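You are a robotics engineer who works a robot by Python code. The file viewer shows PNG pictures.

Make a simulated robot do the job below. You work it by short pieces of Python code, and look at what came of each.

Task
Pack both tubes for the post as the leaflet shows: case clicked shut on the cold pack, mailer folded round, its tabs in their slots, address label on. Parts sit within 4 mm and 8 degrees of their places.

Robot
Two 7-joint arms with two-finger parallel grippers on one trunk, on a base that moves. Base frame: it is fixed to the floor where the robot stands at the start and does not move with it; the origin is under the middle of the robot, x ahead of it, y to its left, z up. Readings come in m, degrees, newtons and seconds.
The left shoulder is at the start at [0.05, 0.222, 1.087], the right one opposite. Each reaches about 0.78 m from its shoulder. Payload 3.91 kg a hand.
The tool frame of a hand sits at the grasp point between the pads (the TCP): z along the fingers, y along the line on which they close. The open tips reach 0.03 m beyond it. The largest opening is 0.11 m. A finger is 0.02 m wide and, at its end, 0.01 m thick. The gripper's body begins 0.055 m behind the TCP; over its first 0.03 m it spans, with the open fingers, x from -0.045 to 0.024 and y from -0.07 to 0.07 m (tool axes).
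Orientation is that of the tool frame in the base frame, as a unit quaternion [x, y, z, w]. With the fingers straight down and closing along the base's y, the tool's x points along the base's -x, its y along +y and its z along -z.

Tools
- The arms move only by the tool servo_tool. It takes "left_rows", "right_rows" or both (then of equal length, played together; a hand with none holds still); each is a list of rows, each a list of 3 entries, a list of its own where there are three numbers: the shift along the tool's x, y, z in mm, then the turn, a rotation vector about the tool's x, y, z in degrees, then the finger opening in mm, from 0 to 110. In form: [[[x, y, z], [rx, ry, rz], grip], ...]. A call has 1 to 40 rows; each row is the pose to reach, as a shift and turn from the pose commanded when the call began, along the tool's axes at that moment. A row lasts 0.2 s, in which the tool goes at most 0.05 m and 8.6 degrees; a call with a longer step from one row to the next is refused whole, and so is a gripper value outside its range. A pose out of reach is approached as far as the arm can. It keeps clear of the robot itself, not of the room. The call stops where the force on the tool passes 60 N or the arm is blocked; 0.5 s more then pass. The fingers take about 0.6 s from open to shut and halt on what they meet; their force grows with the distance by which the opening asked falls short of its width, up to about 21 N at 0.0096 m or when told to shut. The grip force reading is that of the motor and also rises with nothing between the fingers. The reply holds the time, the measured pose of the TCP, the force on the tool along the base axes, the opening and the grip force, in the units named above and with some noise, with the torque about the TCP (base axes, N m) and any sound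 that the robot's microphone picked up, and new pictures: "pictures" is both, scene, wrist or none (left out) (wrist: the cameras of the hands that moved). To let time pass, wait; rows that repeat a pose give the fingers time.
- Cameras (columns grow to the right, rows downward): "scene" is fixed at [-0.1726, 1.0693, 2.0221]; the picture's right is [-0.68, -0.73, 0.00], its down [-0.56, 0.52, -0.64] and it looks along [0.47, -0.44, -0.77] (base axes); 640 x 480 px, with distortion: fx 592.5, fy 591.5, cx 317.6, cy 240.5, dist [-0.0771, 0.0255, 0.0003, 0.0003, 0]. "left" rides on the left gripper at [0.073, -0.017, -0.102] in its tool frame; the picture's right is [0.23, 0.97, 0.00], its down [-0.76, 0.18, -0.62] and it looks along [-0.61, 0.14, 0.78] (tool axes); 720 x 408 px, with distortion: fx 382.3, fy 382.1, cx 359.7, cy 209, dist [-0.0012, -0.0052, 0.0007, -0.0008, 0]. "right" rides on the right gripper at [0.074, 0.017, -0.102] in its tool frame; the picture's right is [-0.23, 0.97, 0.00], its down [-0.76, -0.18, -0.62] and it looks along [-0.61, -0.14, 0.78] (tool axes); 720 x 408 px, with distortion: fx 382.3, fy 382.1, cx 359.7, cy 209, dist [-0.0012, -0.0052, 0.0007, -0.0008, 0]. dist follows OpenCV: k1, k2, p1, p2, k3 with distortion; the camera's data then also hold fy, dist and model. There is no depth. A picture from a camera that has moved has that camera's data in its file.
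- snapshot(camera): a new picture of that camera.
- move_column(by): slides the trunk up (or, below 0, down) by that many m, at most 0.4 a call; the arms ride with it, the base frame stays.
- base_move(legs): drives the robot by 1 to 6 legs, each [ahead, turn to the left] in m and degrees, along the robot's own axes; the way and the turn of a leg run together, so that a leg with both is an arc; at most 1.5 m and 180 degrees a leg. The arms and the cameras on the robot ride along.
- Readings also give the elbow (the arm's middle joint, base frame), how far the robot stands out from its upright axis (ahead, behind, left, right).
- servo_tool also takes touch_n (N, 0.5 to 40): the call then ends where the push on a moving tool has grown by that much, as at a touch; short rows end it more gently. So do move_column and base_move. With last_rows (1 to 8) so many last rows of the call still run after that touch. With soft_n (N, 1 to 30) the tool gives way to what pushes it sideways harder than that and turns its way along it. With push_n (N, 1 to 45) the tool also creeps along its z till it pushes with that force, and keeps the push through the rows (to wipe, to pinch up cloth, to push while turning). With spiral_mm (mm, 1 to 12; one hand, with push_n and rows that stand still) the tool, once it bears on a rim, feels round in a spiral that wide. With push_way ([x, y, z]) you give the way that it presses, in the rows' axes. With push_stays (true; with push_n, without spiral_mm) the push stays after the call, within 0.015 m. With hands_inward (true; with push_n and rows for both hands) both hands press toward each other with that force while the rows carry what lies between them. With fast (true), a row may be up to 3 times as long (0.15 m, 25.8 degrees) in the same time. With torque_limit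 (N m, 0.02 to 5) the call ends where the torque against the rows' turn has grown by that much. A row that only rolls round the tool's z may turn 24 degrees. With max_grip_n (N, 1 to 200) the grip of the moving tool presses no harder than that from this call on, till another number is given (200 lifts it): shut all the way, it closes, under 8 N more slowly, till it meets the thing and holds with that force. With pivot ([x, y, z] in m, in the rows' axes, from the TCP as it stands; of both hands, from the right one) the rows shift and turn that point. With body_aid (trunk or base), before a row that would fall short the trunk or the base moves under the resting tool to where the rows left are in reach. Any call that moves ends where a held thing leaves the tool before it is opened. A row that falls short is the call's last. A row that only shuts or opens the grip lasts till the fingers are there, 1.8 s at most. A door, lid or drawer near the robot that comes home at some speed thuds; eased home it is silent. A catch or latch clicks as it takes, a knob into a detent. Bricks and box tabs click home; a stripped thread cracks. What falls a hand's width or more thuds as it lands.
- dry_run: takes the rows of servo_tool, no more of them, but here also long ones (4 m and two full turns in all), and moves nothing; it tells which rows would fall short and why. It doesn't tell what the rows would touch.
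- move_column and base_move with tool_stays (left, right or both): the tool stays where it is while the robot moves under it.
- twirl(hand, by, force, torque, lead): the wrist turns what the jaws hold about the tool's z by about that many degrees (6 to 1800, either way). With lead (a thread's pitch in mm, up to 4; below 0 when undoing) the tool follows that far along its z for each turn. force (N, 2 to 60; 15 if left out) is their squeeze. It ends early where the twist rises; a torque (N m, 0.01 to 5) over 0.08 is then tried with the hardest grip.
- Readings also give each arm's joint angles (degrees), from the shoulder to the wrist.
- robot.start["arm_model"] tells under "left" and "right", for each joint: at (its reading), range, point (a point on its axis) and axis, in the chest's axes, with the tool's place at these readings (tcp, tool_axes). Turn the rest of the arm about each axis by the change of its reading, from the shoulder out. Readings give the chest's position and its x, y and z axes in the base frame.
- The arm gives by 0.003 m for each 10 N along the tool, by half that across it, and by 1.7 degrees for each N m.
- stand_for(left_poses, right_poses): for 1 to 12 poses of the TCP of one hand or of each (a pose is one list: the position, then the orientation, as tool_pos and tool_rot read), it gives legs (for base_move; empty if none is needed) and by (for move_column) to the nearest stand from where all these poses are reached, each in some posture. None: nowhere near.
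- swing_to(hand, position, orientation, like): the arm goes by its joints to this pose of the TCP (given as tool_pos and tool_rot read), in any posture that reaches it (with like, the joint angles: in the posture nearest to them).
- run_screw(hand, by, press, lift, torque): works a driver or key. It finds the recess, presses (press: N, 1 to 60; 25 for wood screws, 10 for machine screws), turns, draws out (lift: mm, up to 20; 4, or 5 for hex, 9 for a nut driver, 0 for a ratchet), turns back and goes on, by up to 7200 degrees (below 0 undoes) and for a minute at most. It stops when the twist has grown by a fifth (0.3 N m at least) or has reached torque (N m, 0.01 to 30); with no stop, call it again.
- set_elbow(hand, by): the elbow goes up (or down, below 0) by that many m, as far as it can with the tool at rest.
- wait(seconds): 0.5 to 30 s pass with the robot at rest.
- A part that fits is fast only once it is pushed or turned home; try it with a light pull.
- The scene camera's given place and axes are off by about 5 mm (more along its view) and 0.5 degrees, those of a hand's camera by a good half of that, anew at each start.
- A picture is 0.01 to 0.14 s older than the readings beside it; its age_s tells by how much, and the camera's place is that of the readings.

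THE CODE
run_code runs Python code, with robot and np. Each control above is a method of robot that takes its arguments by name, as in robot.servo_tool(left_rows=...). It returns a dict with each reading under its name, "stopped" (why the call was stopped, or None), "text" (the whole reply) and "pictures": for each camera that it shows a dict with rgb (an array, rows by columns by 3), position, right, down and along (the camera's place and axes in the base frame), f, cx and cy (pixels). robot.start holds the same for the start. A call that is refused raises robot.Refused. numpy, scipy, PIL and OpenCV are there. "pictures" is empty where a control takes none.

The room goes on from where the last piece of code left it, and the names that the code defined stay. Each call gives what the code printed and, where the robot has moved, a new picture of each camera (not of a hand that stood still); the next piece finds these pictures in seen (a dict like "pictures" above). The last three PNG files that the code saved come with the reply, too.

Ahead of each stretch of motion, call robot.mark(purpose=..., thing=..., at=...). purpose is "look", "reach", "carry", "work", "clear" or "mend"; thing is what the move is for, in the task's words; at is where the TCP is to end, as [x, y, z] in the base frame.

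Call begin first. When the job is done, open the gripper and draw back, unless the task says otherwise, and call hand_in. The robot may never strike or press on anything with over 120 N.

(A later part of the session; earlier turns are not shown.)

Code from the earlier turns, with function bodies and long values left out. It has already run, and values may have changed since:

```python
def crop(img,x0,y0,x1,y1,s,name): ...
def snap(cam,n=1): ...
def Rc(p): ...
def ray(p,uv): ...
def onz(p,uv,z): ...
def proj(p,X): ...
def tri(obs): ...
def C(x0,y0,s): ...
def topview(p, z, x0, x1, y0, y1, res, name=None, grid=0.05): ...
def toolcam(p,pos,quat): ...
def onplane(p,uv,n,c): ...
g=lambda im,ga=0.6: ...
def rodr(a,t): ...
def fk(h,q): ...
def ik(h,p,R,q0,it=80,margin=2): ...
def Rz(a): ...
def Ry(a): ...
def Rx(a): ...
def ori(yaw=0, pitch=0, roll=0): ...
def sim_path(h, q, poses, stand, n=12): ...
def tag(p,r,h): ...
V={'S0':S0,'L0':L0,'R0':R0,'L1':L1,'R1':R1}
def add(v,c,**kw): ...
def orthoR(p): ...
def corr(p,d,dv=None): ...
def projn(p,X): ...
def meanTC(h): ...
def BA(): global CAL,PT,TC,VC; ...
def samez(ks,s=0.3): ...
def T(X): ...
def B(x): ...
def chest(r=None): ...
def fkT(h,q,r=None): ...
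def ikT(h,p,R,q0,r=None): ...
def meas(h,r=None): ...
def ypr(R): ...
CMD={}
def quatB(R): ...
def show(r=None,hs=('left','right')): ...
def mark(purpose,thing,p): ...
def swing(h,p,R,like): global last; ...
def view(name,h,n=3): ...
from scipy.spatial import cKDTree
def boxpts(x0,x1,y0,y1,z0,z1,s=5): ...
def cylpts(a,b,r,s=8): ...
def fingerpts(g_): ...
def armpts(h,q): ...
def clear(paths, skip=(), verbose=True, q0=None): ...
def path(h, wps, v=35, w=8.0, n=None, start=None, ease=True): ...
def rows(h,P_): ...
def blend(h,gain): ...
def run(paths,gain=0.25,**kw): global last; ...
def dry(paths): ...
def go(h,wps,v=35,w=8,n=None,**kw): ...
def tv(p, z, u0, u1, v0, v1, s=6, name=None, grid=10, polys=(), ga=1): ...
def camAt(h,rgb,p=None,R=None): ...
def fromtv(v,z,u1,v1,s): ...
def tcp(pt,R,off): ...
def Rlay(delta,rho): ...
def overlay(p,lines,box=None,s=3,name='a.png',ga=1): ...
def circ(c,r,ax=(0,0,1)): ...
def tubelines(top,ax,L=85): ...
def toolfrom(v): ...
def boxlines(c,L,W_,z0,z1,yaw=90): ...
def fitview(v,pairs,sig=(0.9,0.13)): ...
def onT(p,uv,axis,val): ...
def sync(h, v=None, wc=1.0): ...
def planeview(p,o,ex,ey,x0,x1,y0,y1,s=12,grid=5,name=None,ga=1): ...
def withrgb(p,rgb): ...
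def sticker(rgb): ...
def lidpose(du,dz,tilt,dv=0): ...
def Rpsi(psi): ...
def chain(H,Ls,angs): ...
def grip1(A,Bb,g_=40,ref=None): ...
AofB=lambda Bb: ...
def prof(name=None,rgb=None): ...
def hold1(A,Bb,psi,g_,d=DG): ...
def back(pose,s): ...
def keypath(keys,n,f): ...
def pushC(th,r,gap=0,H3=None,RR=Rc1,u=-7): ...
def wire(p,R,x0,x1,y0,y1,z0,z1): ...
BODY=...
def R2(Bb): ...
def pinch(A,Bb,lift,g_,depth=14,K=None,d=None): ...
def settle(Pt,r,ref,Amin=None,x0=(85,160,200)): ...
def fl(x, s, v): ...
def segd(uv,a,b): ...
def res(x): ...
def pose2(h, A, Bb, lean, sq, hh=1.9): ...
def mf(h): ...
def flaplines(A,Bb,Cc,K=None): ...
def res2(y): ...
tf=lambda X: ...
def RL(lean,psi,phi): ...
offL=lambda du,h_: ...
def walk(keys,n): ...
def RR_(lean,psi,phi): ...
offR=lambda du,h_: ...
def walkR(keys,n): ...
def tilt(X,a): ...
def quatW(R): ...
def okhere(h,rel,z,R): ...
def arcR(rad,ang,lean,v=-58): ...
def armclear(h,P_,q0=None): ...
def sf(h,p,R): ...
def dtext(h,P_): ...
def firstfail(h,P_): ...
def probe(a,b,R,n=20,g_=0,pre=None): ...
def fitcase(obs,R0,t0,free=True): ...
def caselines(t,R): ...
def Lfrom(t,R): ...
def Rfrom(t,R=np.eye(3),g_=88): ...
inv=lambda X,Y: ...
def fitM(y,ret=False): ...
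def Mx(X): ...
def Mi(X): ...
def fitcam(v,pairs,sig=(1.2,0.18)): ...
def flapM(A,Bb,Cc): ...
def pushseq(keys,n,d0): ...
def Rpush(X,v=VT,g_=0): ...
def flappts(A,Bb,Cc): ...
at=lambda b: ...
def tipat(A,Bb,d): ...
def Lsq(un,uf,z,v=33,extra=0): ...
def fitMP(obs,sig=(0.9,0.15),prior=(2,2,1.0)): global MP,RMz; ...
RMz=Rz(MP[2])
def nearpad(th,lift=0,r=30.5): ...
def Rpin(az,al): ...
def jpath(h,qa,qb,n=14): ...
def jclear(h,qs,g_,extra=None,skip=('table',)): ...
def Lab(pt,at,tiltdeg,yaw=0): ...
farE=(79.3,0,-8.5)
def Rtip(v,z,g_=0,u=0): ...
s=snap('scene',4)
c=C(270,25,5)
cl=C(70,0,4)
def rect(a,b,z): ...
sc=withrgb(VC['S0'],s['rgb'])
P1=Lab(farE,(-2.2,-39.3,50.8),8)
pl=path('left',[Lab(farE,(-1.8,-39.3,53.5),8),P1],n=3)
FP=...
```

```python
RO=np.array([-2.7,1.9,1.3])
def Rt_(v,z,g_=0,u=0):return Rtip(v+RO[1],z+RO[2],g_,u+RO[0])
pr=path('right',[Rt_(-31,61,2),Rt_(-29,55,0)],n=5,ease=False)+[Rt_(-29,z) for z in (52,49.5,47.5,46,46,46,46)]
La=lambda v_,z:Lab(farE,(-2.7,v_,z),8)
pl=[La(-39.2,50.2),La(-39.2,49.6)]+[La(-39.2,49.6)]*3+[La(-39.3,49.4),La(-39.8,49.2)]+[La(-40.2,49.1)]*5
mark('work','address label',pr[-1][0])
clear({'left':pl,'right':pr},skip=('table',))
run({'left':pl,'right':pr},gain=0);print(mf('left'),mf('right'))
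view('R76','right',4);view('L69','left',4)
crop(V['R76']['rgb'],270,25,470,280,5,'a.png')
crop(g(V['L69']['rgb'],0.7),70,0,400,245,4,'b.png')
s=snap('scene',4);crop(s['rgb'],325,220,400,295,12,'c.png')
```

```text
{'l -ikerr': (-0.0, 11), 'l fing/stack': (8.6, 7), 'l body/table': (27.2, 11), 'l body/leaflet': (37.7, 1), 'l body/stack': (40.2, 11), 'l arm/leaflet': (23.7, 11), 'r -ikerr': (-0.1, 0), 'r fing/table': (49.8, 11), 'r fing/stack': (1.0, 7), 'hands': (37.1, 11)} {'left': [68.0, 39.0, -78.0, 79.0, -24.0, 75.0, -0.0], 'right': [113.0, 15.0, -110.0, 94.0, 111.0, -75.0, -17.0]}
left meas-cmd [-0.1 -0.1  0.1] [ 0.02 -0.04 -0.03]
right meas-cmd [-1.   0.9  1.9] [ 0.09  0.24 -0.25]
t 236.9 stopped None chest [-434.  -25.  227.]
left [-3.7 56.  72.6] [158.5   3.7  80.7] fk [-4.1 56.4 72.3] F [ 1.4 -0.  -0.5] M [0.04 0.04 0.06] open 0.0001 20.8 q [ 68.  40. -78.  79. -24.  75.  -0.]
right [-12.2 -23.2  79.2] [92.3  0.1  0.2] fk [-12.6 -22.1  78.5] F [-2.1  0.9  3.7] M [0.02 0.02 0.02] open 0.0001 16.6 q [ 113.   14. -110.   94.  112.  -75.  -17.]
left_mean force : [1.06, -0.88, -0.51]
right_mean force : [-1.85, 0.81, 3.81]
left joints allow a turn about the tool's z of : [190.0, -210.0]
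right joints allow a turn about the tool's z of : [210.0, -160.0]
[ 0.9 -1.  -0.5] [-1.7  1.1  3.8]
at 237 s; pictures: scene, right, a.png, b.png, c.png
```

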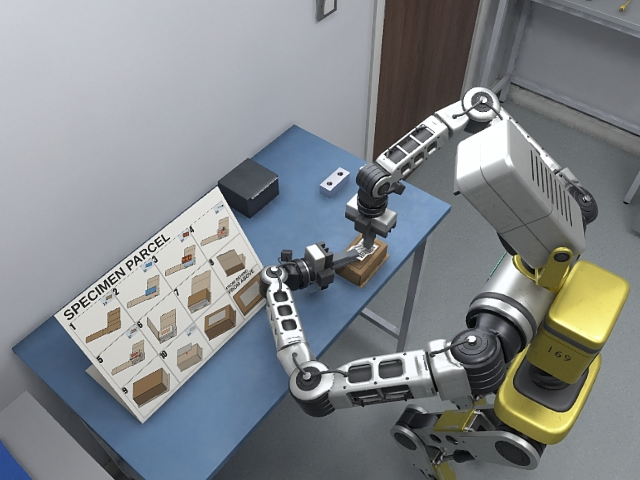

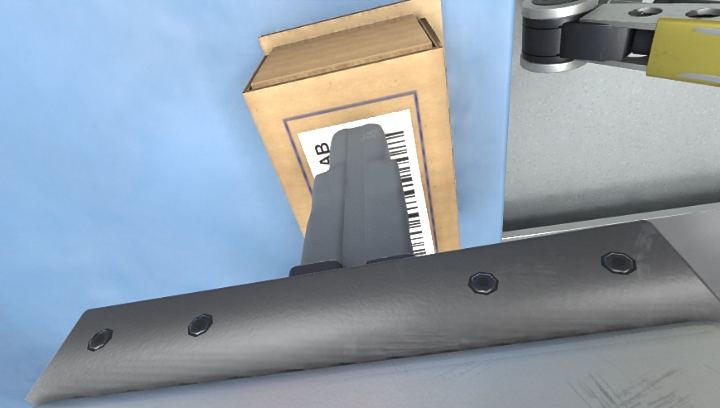

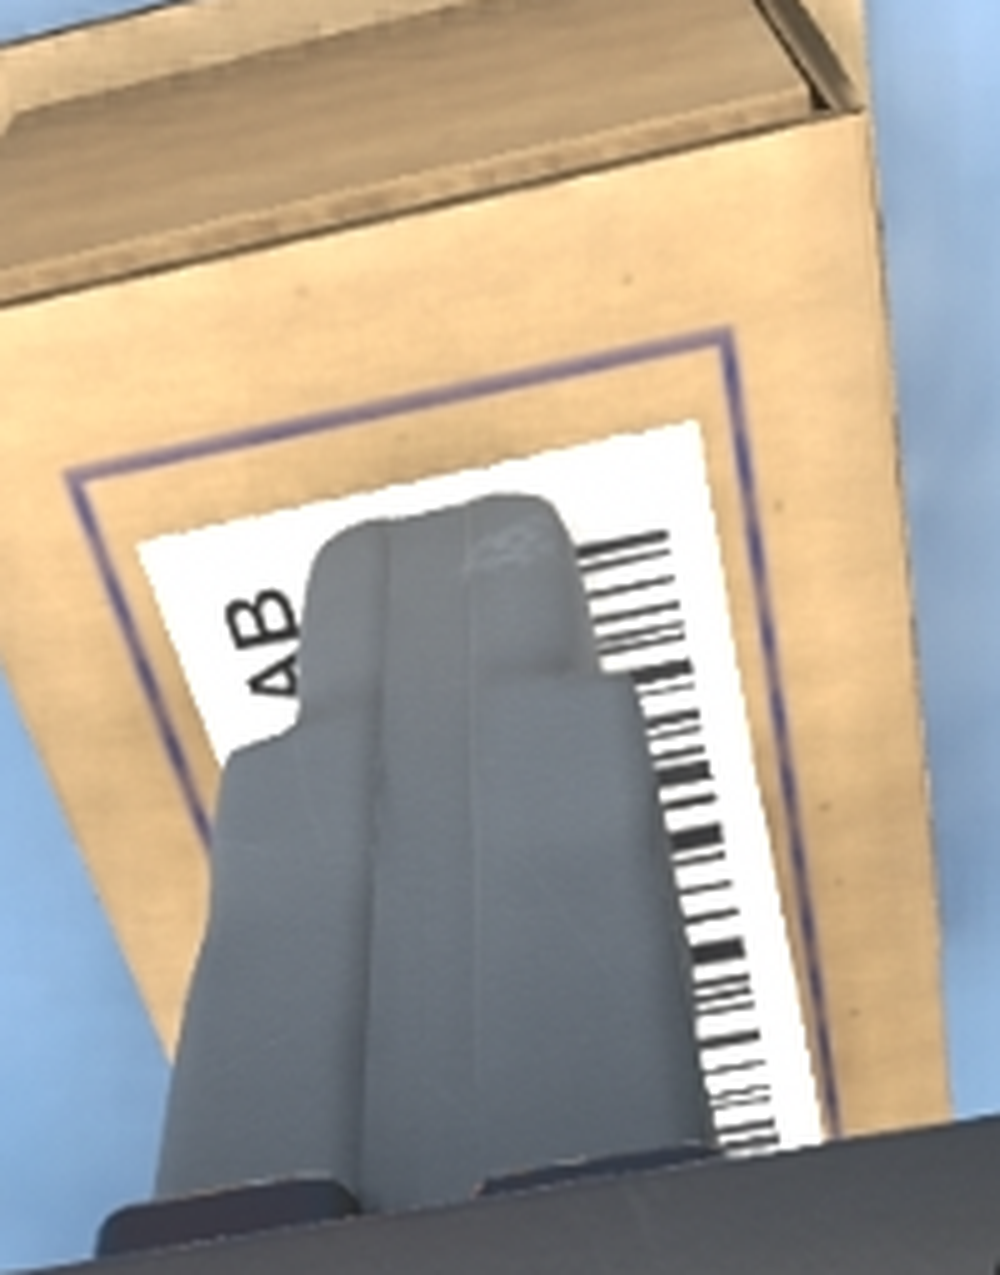

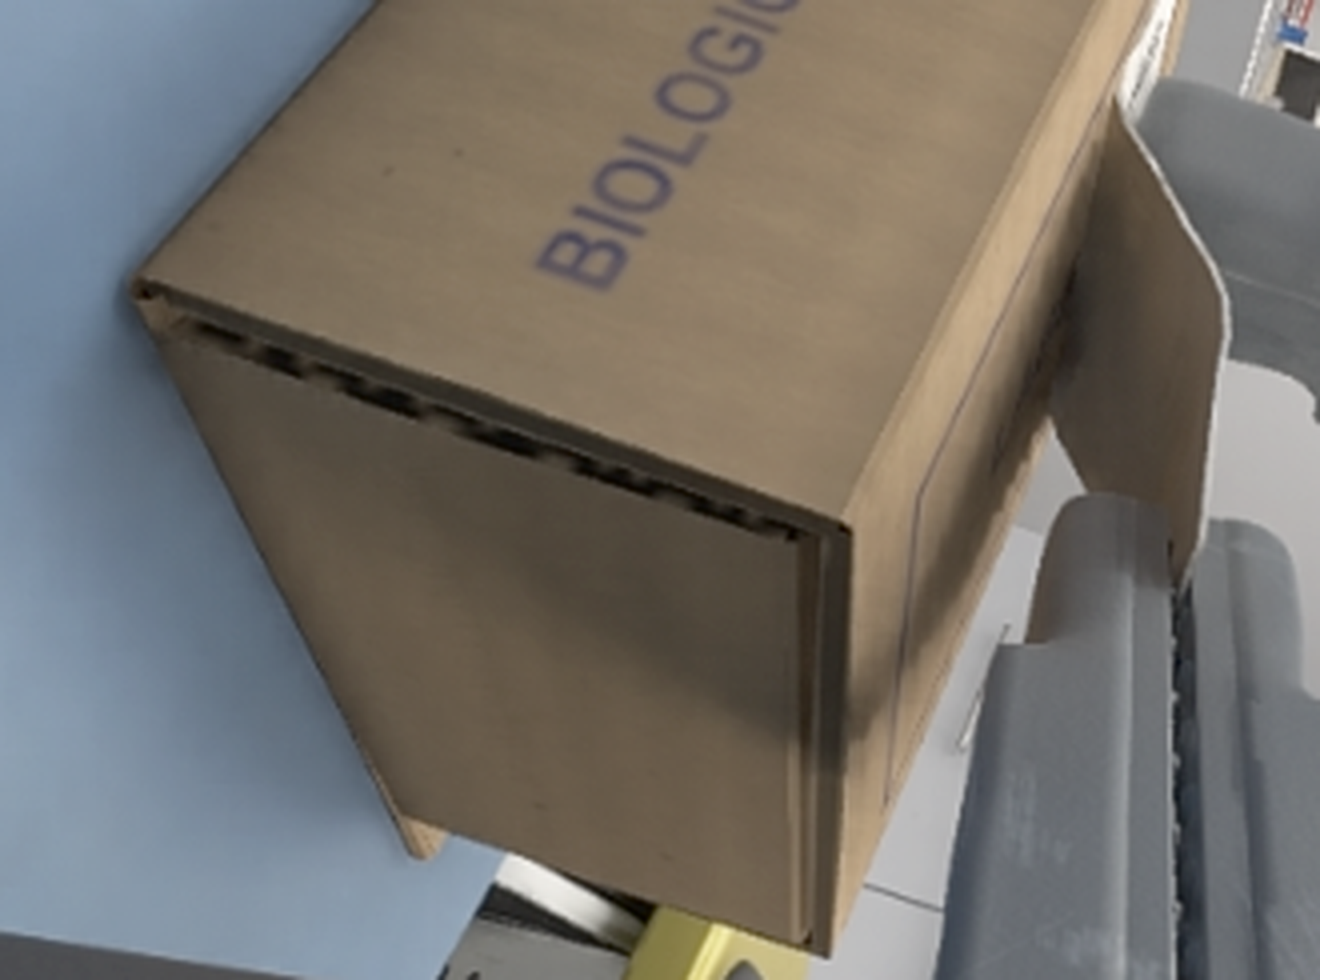

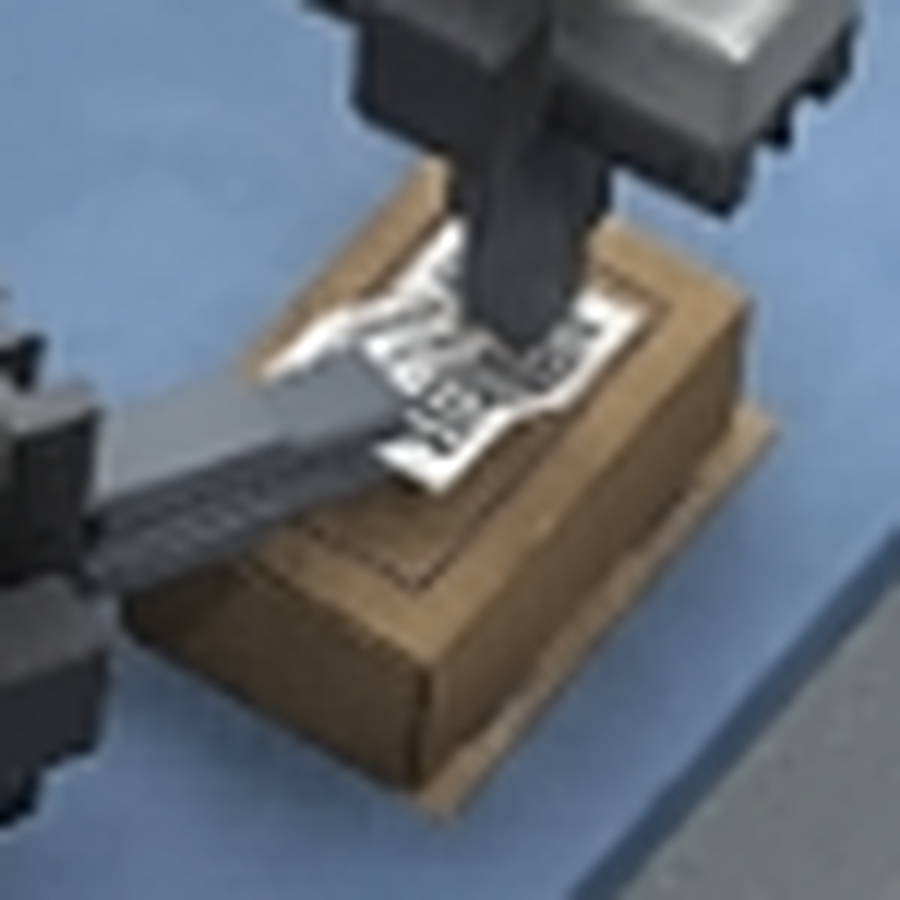

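```python
fitcam('R76',[((25.5,-44.4,48.3),c(71,476)),((-25.5,-44.4,48.3),c(728,335)),((-36.8,-58.1,48.3),c(863,113)),((36.8,-58.1,48.3),(242.5,93.5))])
for uv in [(71,476),(728,335),(137,546),(697,420),(834,1130),(820,1138),(780,800),(757,750),(218,762),(207,840)]:print(uv,Mi(onT(VC['R76'],c(*uv),2,48.4)).round(1))
print(Mi(toolfrom('R76')[0]),Mi(CMD['right'][0]))
fitcam('L69',[((36.8,58.1,48.3),cl(852,527)),((-36.8,58.1,48.3),cl(831,957)),((36.8,58.1,0.5),cl(130,287)),('NL0',cl(413,856))])
for uv in [(1160,0),(1118,95),(1140,145),(1175,200),(1210,255),(1228,305),(1215,400),(1205,540),(1185,585)]:print(uv,Mi(onT(VC['L69'],cl(*uv),0,Mx((22.5,10,0))[0])).round(1))
print(Mi(toolfrom('L69')[0]),Mi(CMD['left'][0]))
p_,R_=toolfrom('L69')
for g_ in (0,8,12):
    F=Mi(fingerpts(g_)@R_.T+p_);m=F[:,1]<58.5;print(g_,F[m][F[m,2].argmin()].round(1))
```

```text
R76 fit [ 1.35  1.16 -0.52  0.07 -0.12  0.15] res [ 0.5  0.7 -0.3  0.  -0.2 -0.5  0.  -0. ]
(71, 476) [ 25.6 -44.7  48.4]
(728, 335) [-25.6 -44.4  48.4]
(137, 546) [ 22.5 -37.9  48.4]
(697, 420) [-22.4 -38.3  48.4]
(834, 1130) [-24.5  39.9  48.4]
(820, 1138) [-23.   40.7  48.4]
(780, 800) [-24.2  -1.8  48.4]
(757, 750) [-22.9  -7.4  48.4]
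(218, 762) [ 22.5 -16.7  48.4]
(207, 840) [26.  -8.9 48.4]
[ -1.153 -26.539  79.187] [ -2.7 -27.1  77.3]
L69 fit [ 1.22  1.78  0.25 -0.23 -0.21  0.42] res [-0.3  1.4  1.3  0.4 -0.4 -0.5 -0.2 -1.8]
(1160, 0) [ 20.8 -29.1  49.3]
(1118, 95) [ 21.5 -12.   49.5]
(1140, 145) [21.8 -6.  53.4]
(1175, 200) [22.  -0.1 58.3]
(1210, 255) [22.3  5.5 63.1]
(1228, 305) [22.5 11.  66.1]
(1215, 400) [23.1 22.8 67.7]
(1205, 540) [23.8 38.1 70.6]
(1185, 585) [24.  43.2 70.2]
[10.739 52.93  73.131] [ 8.364 52.704 72.539]
0 [20.  51.4 57.7]
8 [20.  52.1 53.8]
12 [20.1 52.4 51.8]
at 237 s; pictures: none, as the robot has not moved
```

```python
p0,R0,_=CMD['left']
d=RMz@np.array([-4,26,4.])
pl=[(p0,R0,0),(p0+[0,0,.5],R0,12),(p0+[0,0,1.5],R0,12)]
pl+=path('left',[(p0+d,R0,12)],n=5,start=pl[-1])
pr=[Rt_(-29,45),Rt_(-29,44.3)]+[Rt_(-29,44.3)]*6
clear({'left':pl,'right':pr},skip=('table',))
mark('clear','address label',pl[-1][0])
run({'left':pl,'right':pr},gain=0)
view('R77','right',4);view('L70','left',4)
crop(V['R77']['rgb'],270,25,470,280,4,'a.png')
crop(g(V['L70']['rgb'],0.7),70,0,400,245,4,'b.png')
s=snap('scene',4);crop(s['rgb'],325,220,400,295,12,'c.png')
```

```text
{'l -ikerr': (-0.1, 4), 'l fing/stack': (3.4, 1), 'l body/table': (27.2, 0), 'l body/leaflet': (17.6, 7), 'l body/stack': (40.2, 0), 'l arm/leaflet': (23.6, 0), 'r -ikerr': (-0.0, 7), 'r fing/table': (48.1, 7), 'r fing/stack': (0.9, 1), 'hands': (36.1, 2)} {'left': [67.0, 43.0, -78.0, 80.0, -24.0, 78.0, -1.0], 'right': [113.0, 15.0, -111.0, 94.0, 112.0, -75.0, -17.0]}
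left meas-cmd [-0.8 -0.1 -0.1] [ 0.02 -0.04 -0.03]
right meas-cmd [ 1.1 -0.   2.8] [ 0.01  0.16 -0.34]
t 239.2 stopped None chest [-434.  -25.  227.]
left [-9.6 81.8 76.4] [158.5   3.7  80.7] fk [-8.6 82.2 75.3] F [0.7 0.2 0.1] M [ 0.04 -0.02  0.  ] open 0.0124 0.1 q [ 67.  43. -77.  80. -24.  78.  -1.]
right [-10.1 -24.1  78.4] [92.2  0.   0.2] fk [-11.8 -22.5  78. ] F [-2.   0.7  6.8] M [-0.02  0.05 -0.04] open 0.0001 16.7 q [ 113.   14. -110.   94.  112.  -75.  -17.]
left joints allow a turn about the tool's z of : [190.0, -210.0]
right joints allow a turn about the tool's z of : [210.0, -160.0]
at 239 s; pictures: scene, left, a.png, b.png, c.png
```

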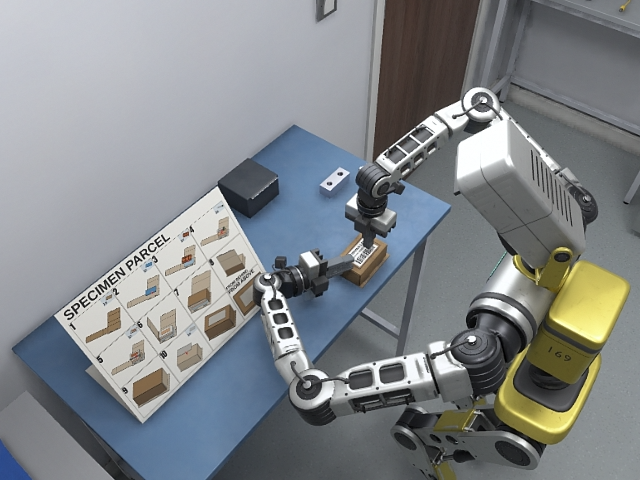

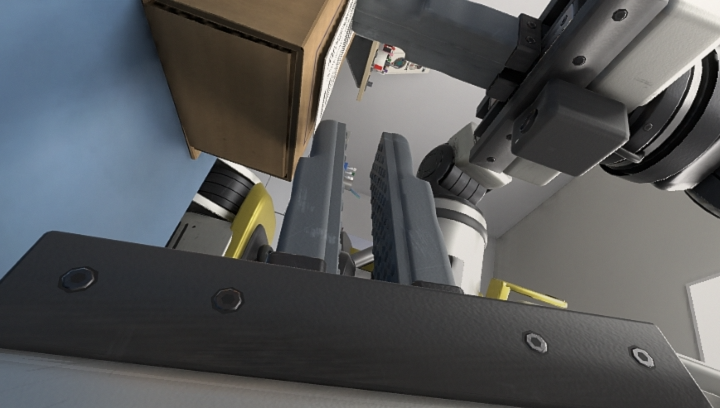

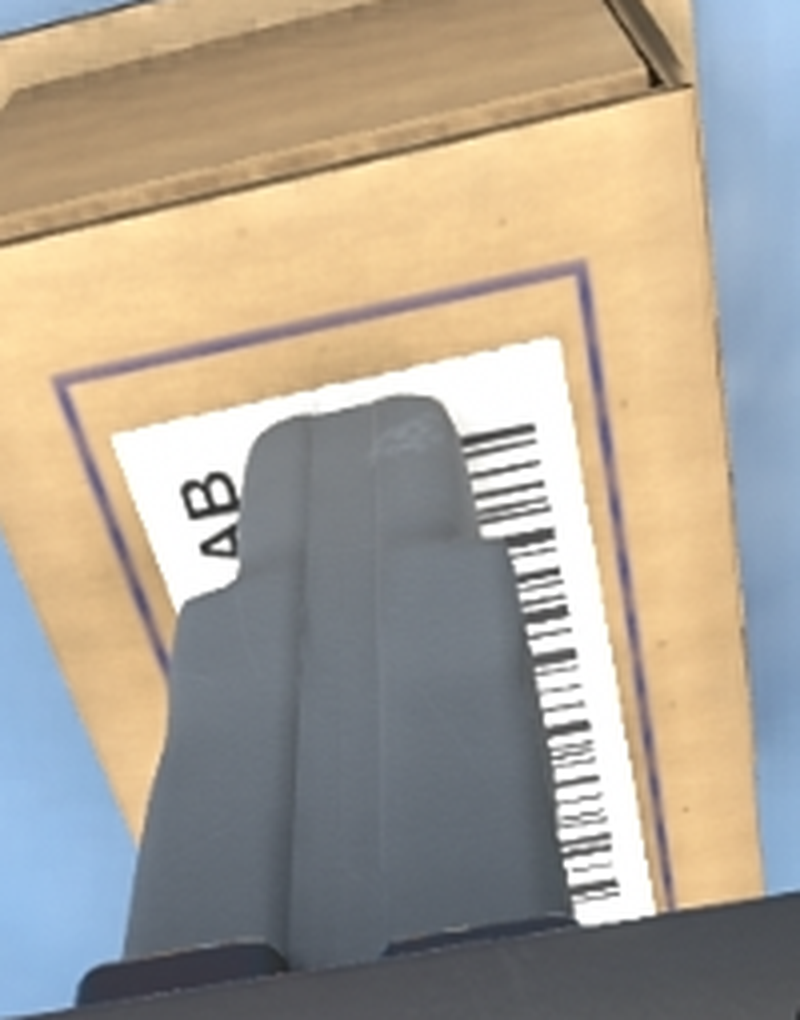

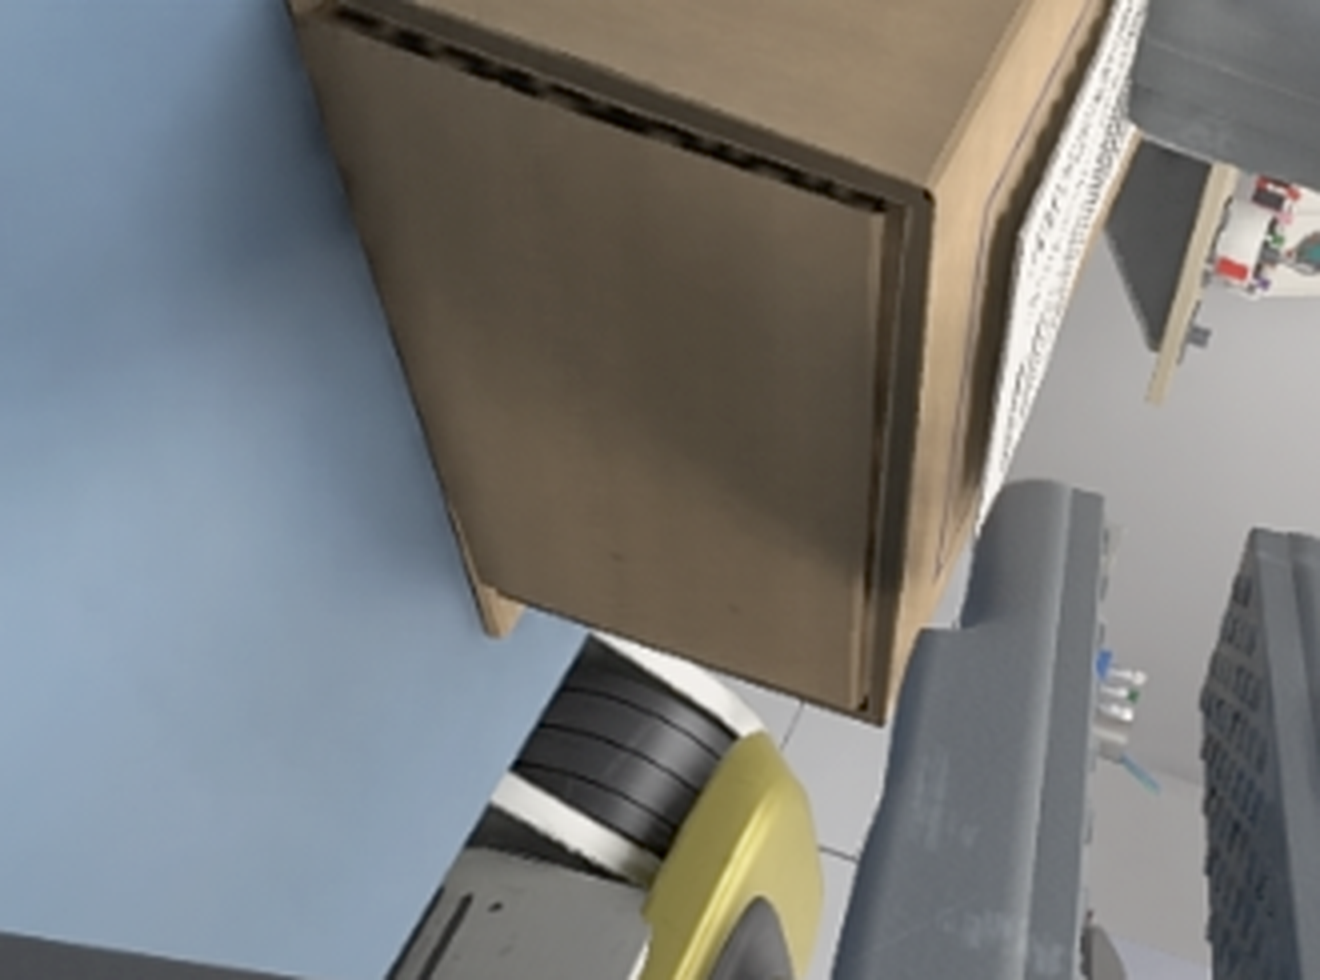

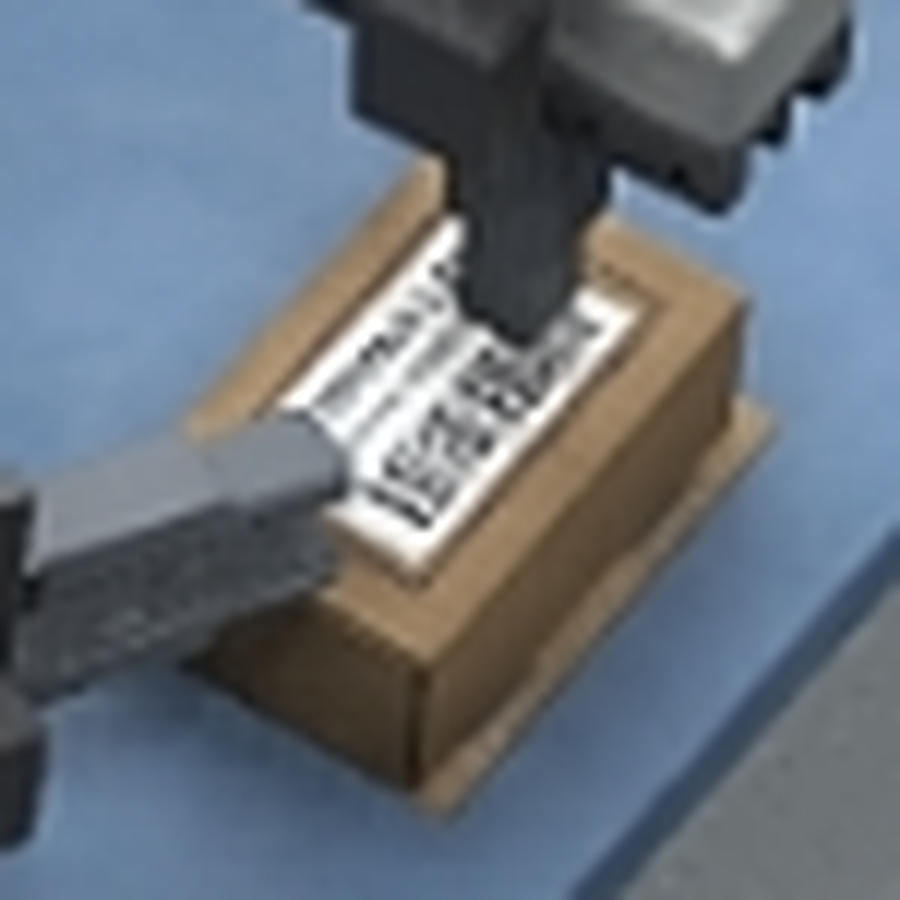

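```python
def press(v0,v1,zp=44.0):
    return [Rt_(v0,49),Rt_(v0+.12*(v1-v0),53),Rt_(v0+.8*(v1-v0),54.5),Rt_(v1,52),Rt_(v1,47.5),Rt_(v1,zp),Rt_(v1,zp),Rt_(v1,zp)]
pr=press(-29,-11)+press(-11,4)
p0,R0,_=CMD['left']
pl=path('left',[(p0+[-14,22,10],Rz(12)@R0,14),((-65,150,125),Rz(48)@R0,60)],n=10)
pl+=[pl[-1]]*(len(pr)-len(pl))
clear({'left':pl,'right':pr},skip=('table',))
print(robot.dry_run(left_rows=rows('left',pl),right_rows=rows('right',pr))['text'][:600])
```

```text
{'l -ikerr': (-0.1, 7), 'l fing/stack': (9.0, 0), 'l body/table': (33.4, 0), 'l body/leaflet': (9.3, 0), 'l arm/leaflet': (41.6, 0), 'r -ikerr': (-0.0, 15), 'r fing/table': (47.8, 15), 'r fing/stack': (0.9, 5)} {'left': [56.0, 86.0, -71.0, 130.0, -12.0, 21.0, 0.0], 'right': [112.0, 9.0, -110.0, 89.0, 113.0, -75.0, -16.0]}
every row is in reach
at 239 s; pictures: scene
```

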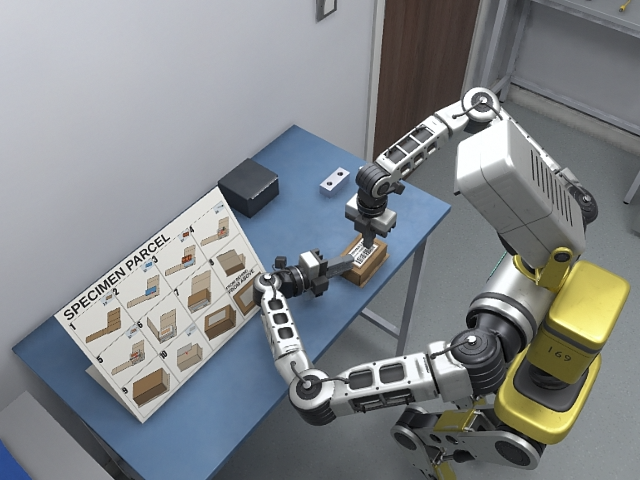

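```python
pl=path('left',[(p0+[-22,8,16],Rz(4)@R0,14),((-70,135,130),Rz(40)@R0,60)],n=9)
for i in range(len(pl)):clear({'left':pl[i:i+1]},skip=('table',))
pr=[Rt_(-29,48),Rt_(-29,52)];pr+=path('right',[Rt_(-22,56),Rt_(-11,54)],n=7,start=pr[-1],ease=False)
pr+=[Rt_(-11,z) for z in (50.5,47,44,44,44)]
pl+=[pl[-1]]*(len(pr)-len(pl))
dry({'left':pl,'right':pr})
```

```text
{'l -ikerr': (-0.0, 0), 'l fing/stack': (13.6, 0), 'l body/table': (38.2, 0), 'l body/leaflet': (17.6, 0), 'l arm/leaflet': (45.7, 0), 'hands': (47.6, 0)} {'left': [67.0, 46.0, -77.0, 85.0, -23.0, 75.0, 1.0]}
{'l -ikerr': (-0.2, 0), 'l fing/stack': (26.0, 0), 'l body/leaflet': (39.7, 0), 'hands': (44.9, 0)} {'left': [66.0, 53.0, -76.0, 94.0, -23.0, 68.0, 3.0]}
{'l -ikerr': (-0.0, 0), 'l fing/stack': (36.6, 0), 'hands': (49.3, 0)} {'left': [65.0, 60.0, -75.0, 102.0, -22.0, 61.0, 5.0]}
{'l -ikerr': (-0.0, 0), 'l fing/stack': (45.3, 0)} {'left': [64.0, 65.0, -74.0, 109.0, -21.0, 54.0, 6.0]}
{'l -ikerr': (-0.0, 0)} {'left': [63.0, 70.0, -73.0, 114.0, -20.0, 48.0, 6.0]}
{'l -ikerr': (-0.0, 0)} {'left': [62.0, 75.0, -73.0, 119.0, -19.0, 42.0, 7.0]}
{'l -ikerr': (-0.0, 0)} {'left': [61.0, 79.0, -72.0, 124.0, -18.0, 35.0, 6.0]}
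{'l -ikerr': (-0.1, 0)} {'left': [60.0, 81.0, -72.0, 126.0, -17.0, 31.0, 6.0]}
{'l -ikerr': (-0.0, 0)} {'left': [59.0, 82.0, -72.0, 127.0, -17.0, 29.0, 5.0]}
every row is in reach
at 239 s; pictures: scene
```

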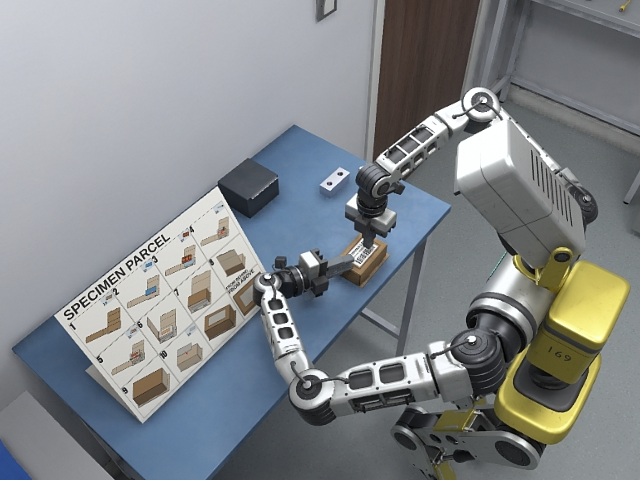

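```python
mark('work','address label',pr[-1][0])
run({'left':pl,'right':pr},gain=0)
view('R78','right',4);view('L71','left',4)
crop(V['R78']['rgb'],230,0,480,280,4,'a.png')
crop(g(V['L71']['rgb'],0.7),0,0,720,408,2,'b.png')
s=snap('scene',4);crop(s['rgb'],325,220,400,295,12,'c.png')
```

```text
left meas-cmd [ 1.8 -0.9  0.5] [ 0.1   0.18 -0.15]
right meas-cmd [-0.9 -0.5  4.3] [ 0.08 -0.08 -0.25]
t 242.1 stopped None chest [-434.  -26.  228.]
left [-68.2 134.1 130.5] [-161.6    3.9   80.6] fk [-69.7 134.4 129.5] F [-0.  -0.1 -0.6] M [-0.02  0.   -0.04] open 0.0603 0.0 q [ 59.  82. -71. 127. -17.  29.   6.]
right [-12.9  -6.6  79.6] [92.3  0.1 -0.1] fk [-13.3  -5.7  77.7] F [ 0.  -1.9 10. ] M [-0.08 -0.03 -0.02] open 0.0001 16.1 q [ 113.   11. -110.   92.  113.  -75.  -16.]
left_mean force : [0.2, -0.15, 0.14]
right_mean force : [-0.61, -1.95, 10.77]
left joints allow a turn about the tool's z of : [220.0, -180.0]
right joints allow a turn about the tool's z of : [210.0, -160.0]
at 242 s; pictures: scene, right, left, a.png, b.png, c.png
```

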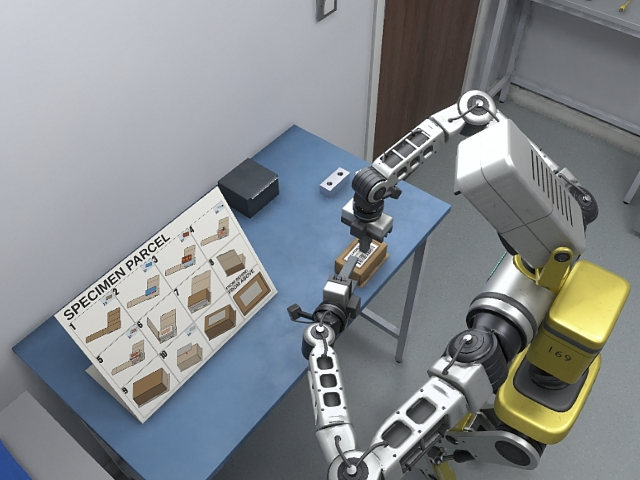

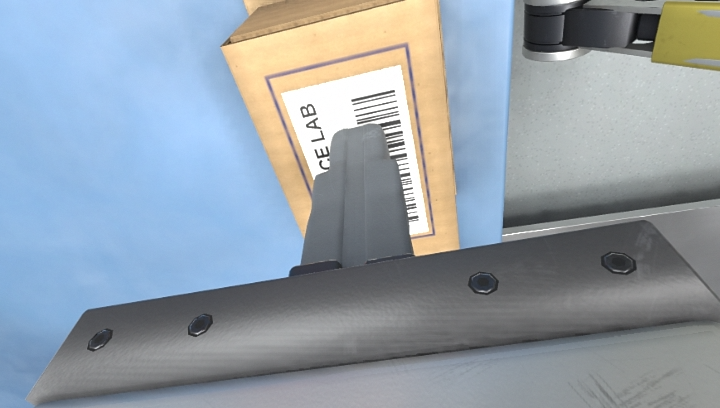

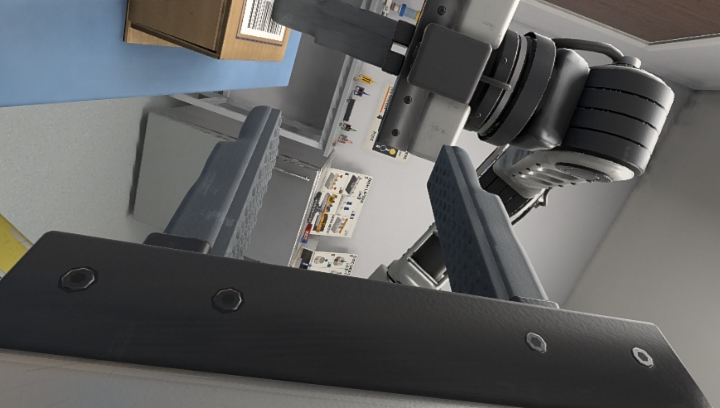

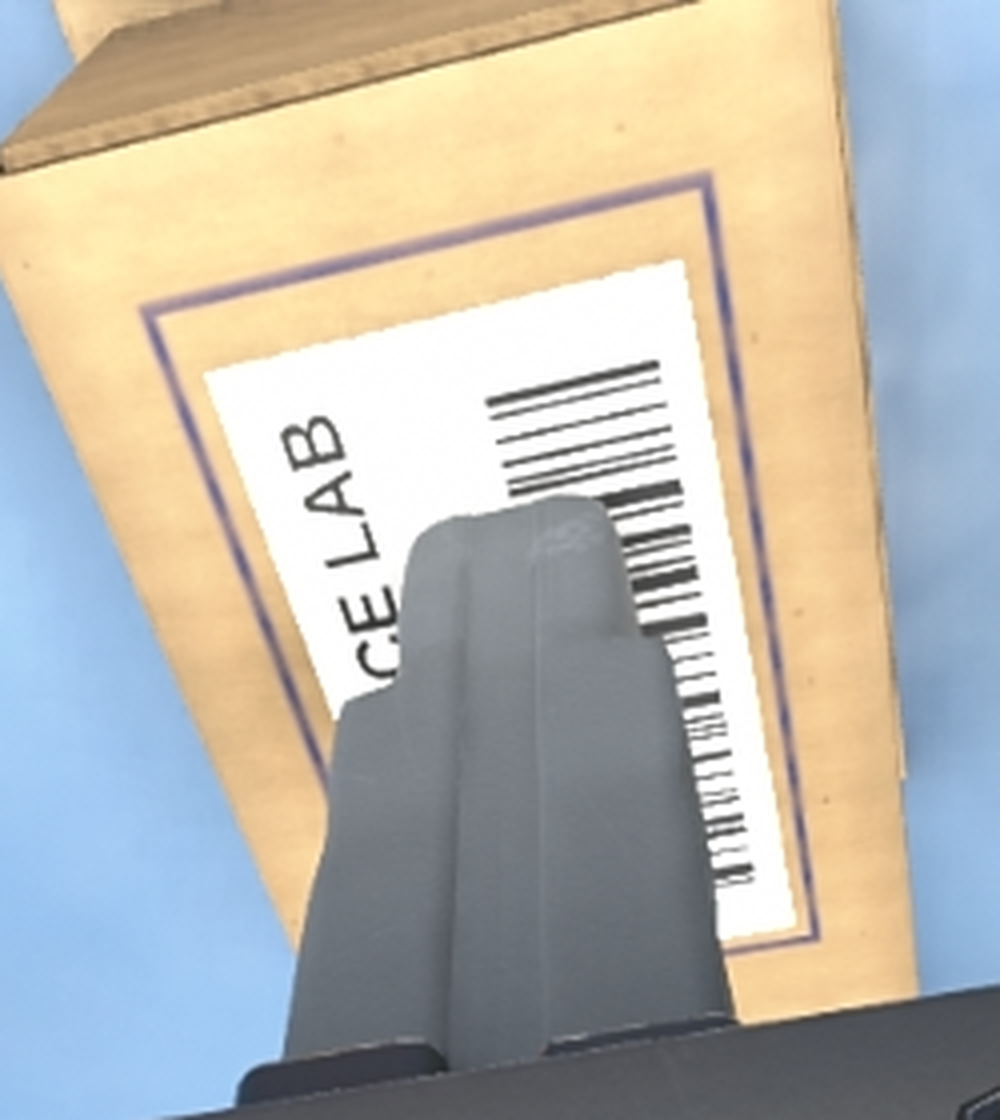

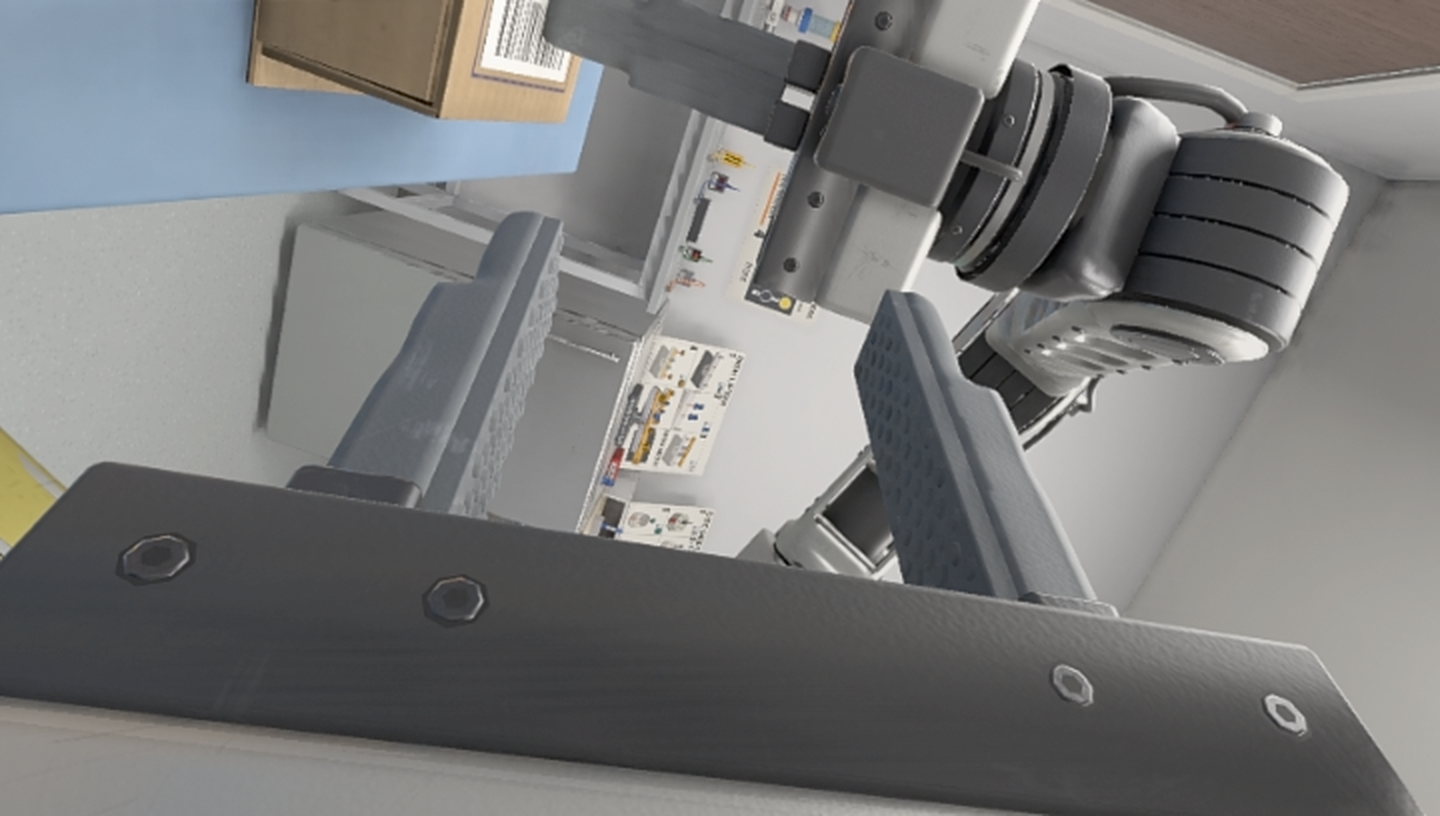

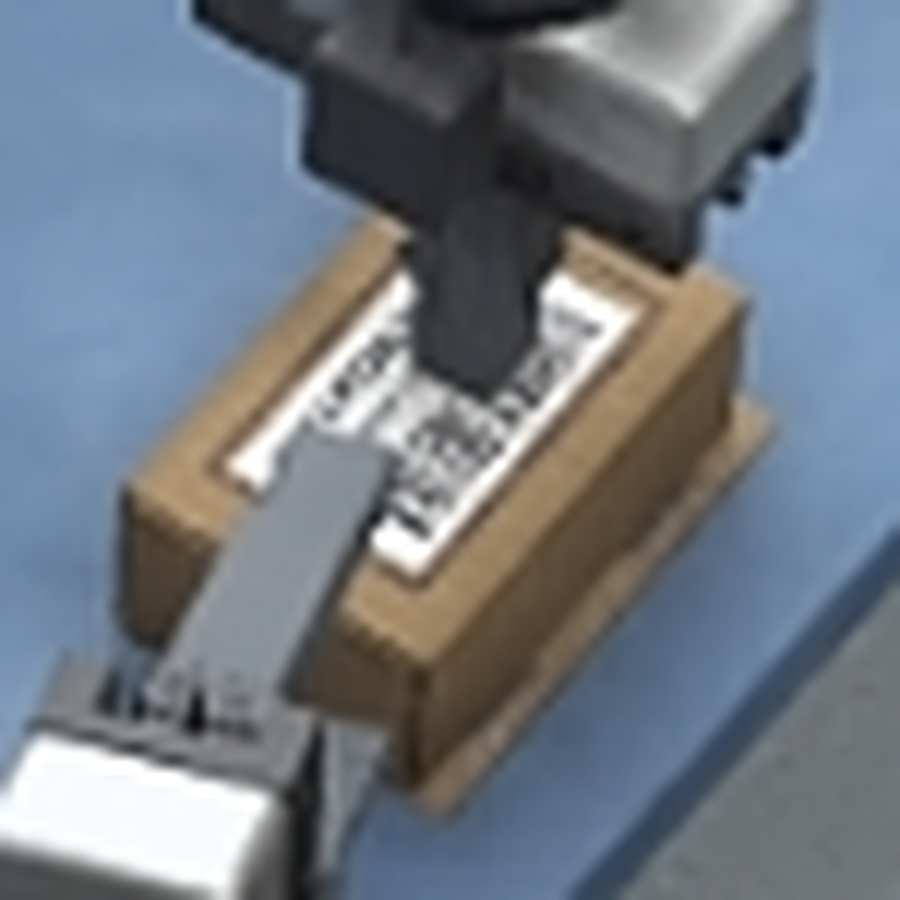

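```python
pr=press(-11,5,44.3)+press(5,20,44.3)+press(20,34,44.3)
clear({'right':pr},skip=('table',))
p_,R_,g_=pr[-1];pL,RL,gL=CMD['left']
dmin=cKDTree(np.vstack([fingerpts(gL),BODY['left']])@RL.T+pL).query(np.vstack([fingerpts(0),BODY['right']])@R_.T+p_)[0].min();print(dmin)
if dmin>14:
    mark('work','address label',pr[-1][0])
    run({'right':pr},gain=0)
    view('R79','right',4);view('L72','left',4)
    crop(V['R79']['rgb'],180,0,490,280,4,'a.png')
    crop(g(V['L72']['rgb'],0.7),110,0,320,80,6,'b.png')
    s=snap('scene',4);crop(s['rgb'],325,220,400,295,12,'c.png')
```

```text
{'r -ikerr': (-0.0, 23), 'r fing/table': (48.1, 23), 'r fing/stack': (0.2, 5), 'hands': (23.1, 20)} {'right': [111.0, 3.0, -109.0, 84.0, 114.0, -75.0, -16.0]}
23.133480736738136
right meas-cmd [-0.5  0.8  3.8] [-0.01 -0.16 -0.09]
t 247.0 stopped None chest [-434.  -25.  228.]
right [-14.5  39.7  79.4] [92.5 -0.  -0.2] fk [-14.3  40.   78.1] F [ 1.5 -0.2  8.2] M [-0.06 -0.06  0.01] open 0.0001 16.5 q [ 111.    3. -109.   84.  113.  -76.  -15.]
left_mean force : [-0.09, 0.07, 0.07]
right_mean force : [0.89, 0.68, 8.6]
right joints allow a turn about the tool's z of : [210.0, -160.0]
at 247 s; pictures: scene, right, a.png, b.png, c.png
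```

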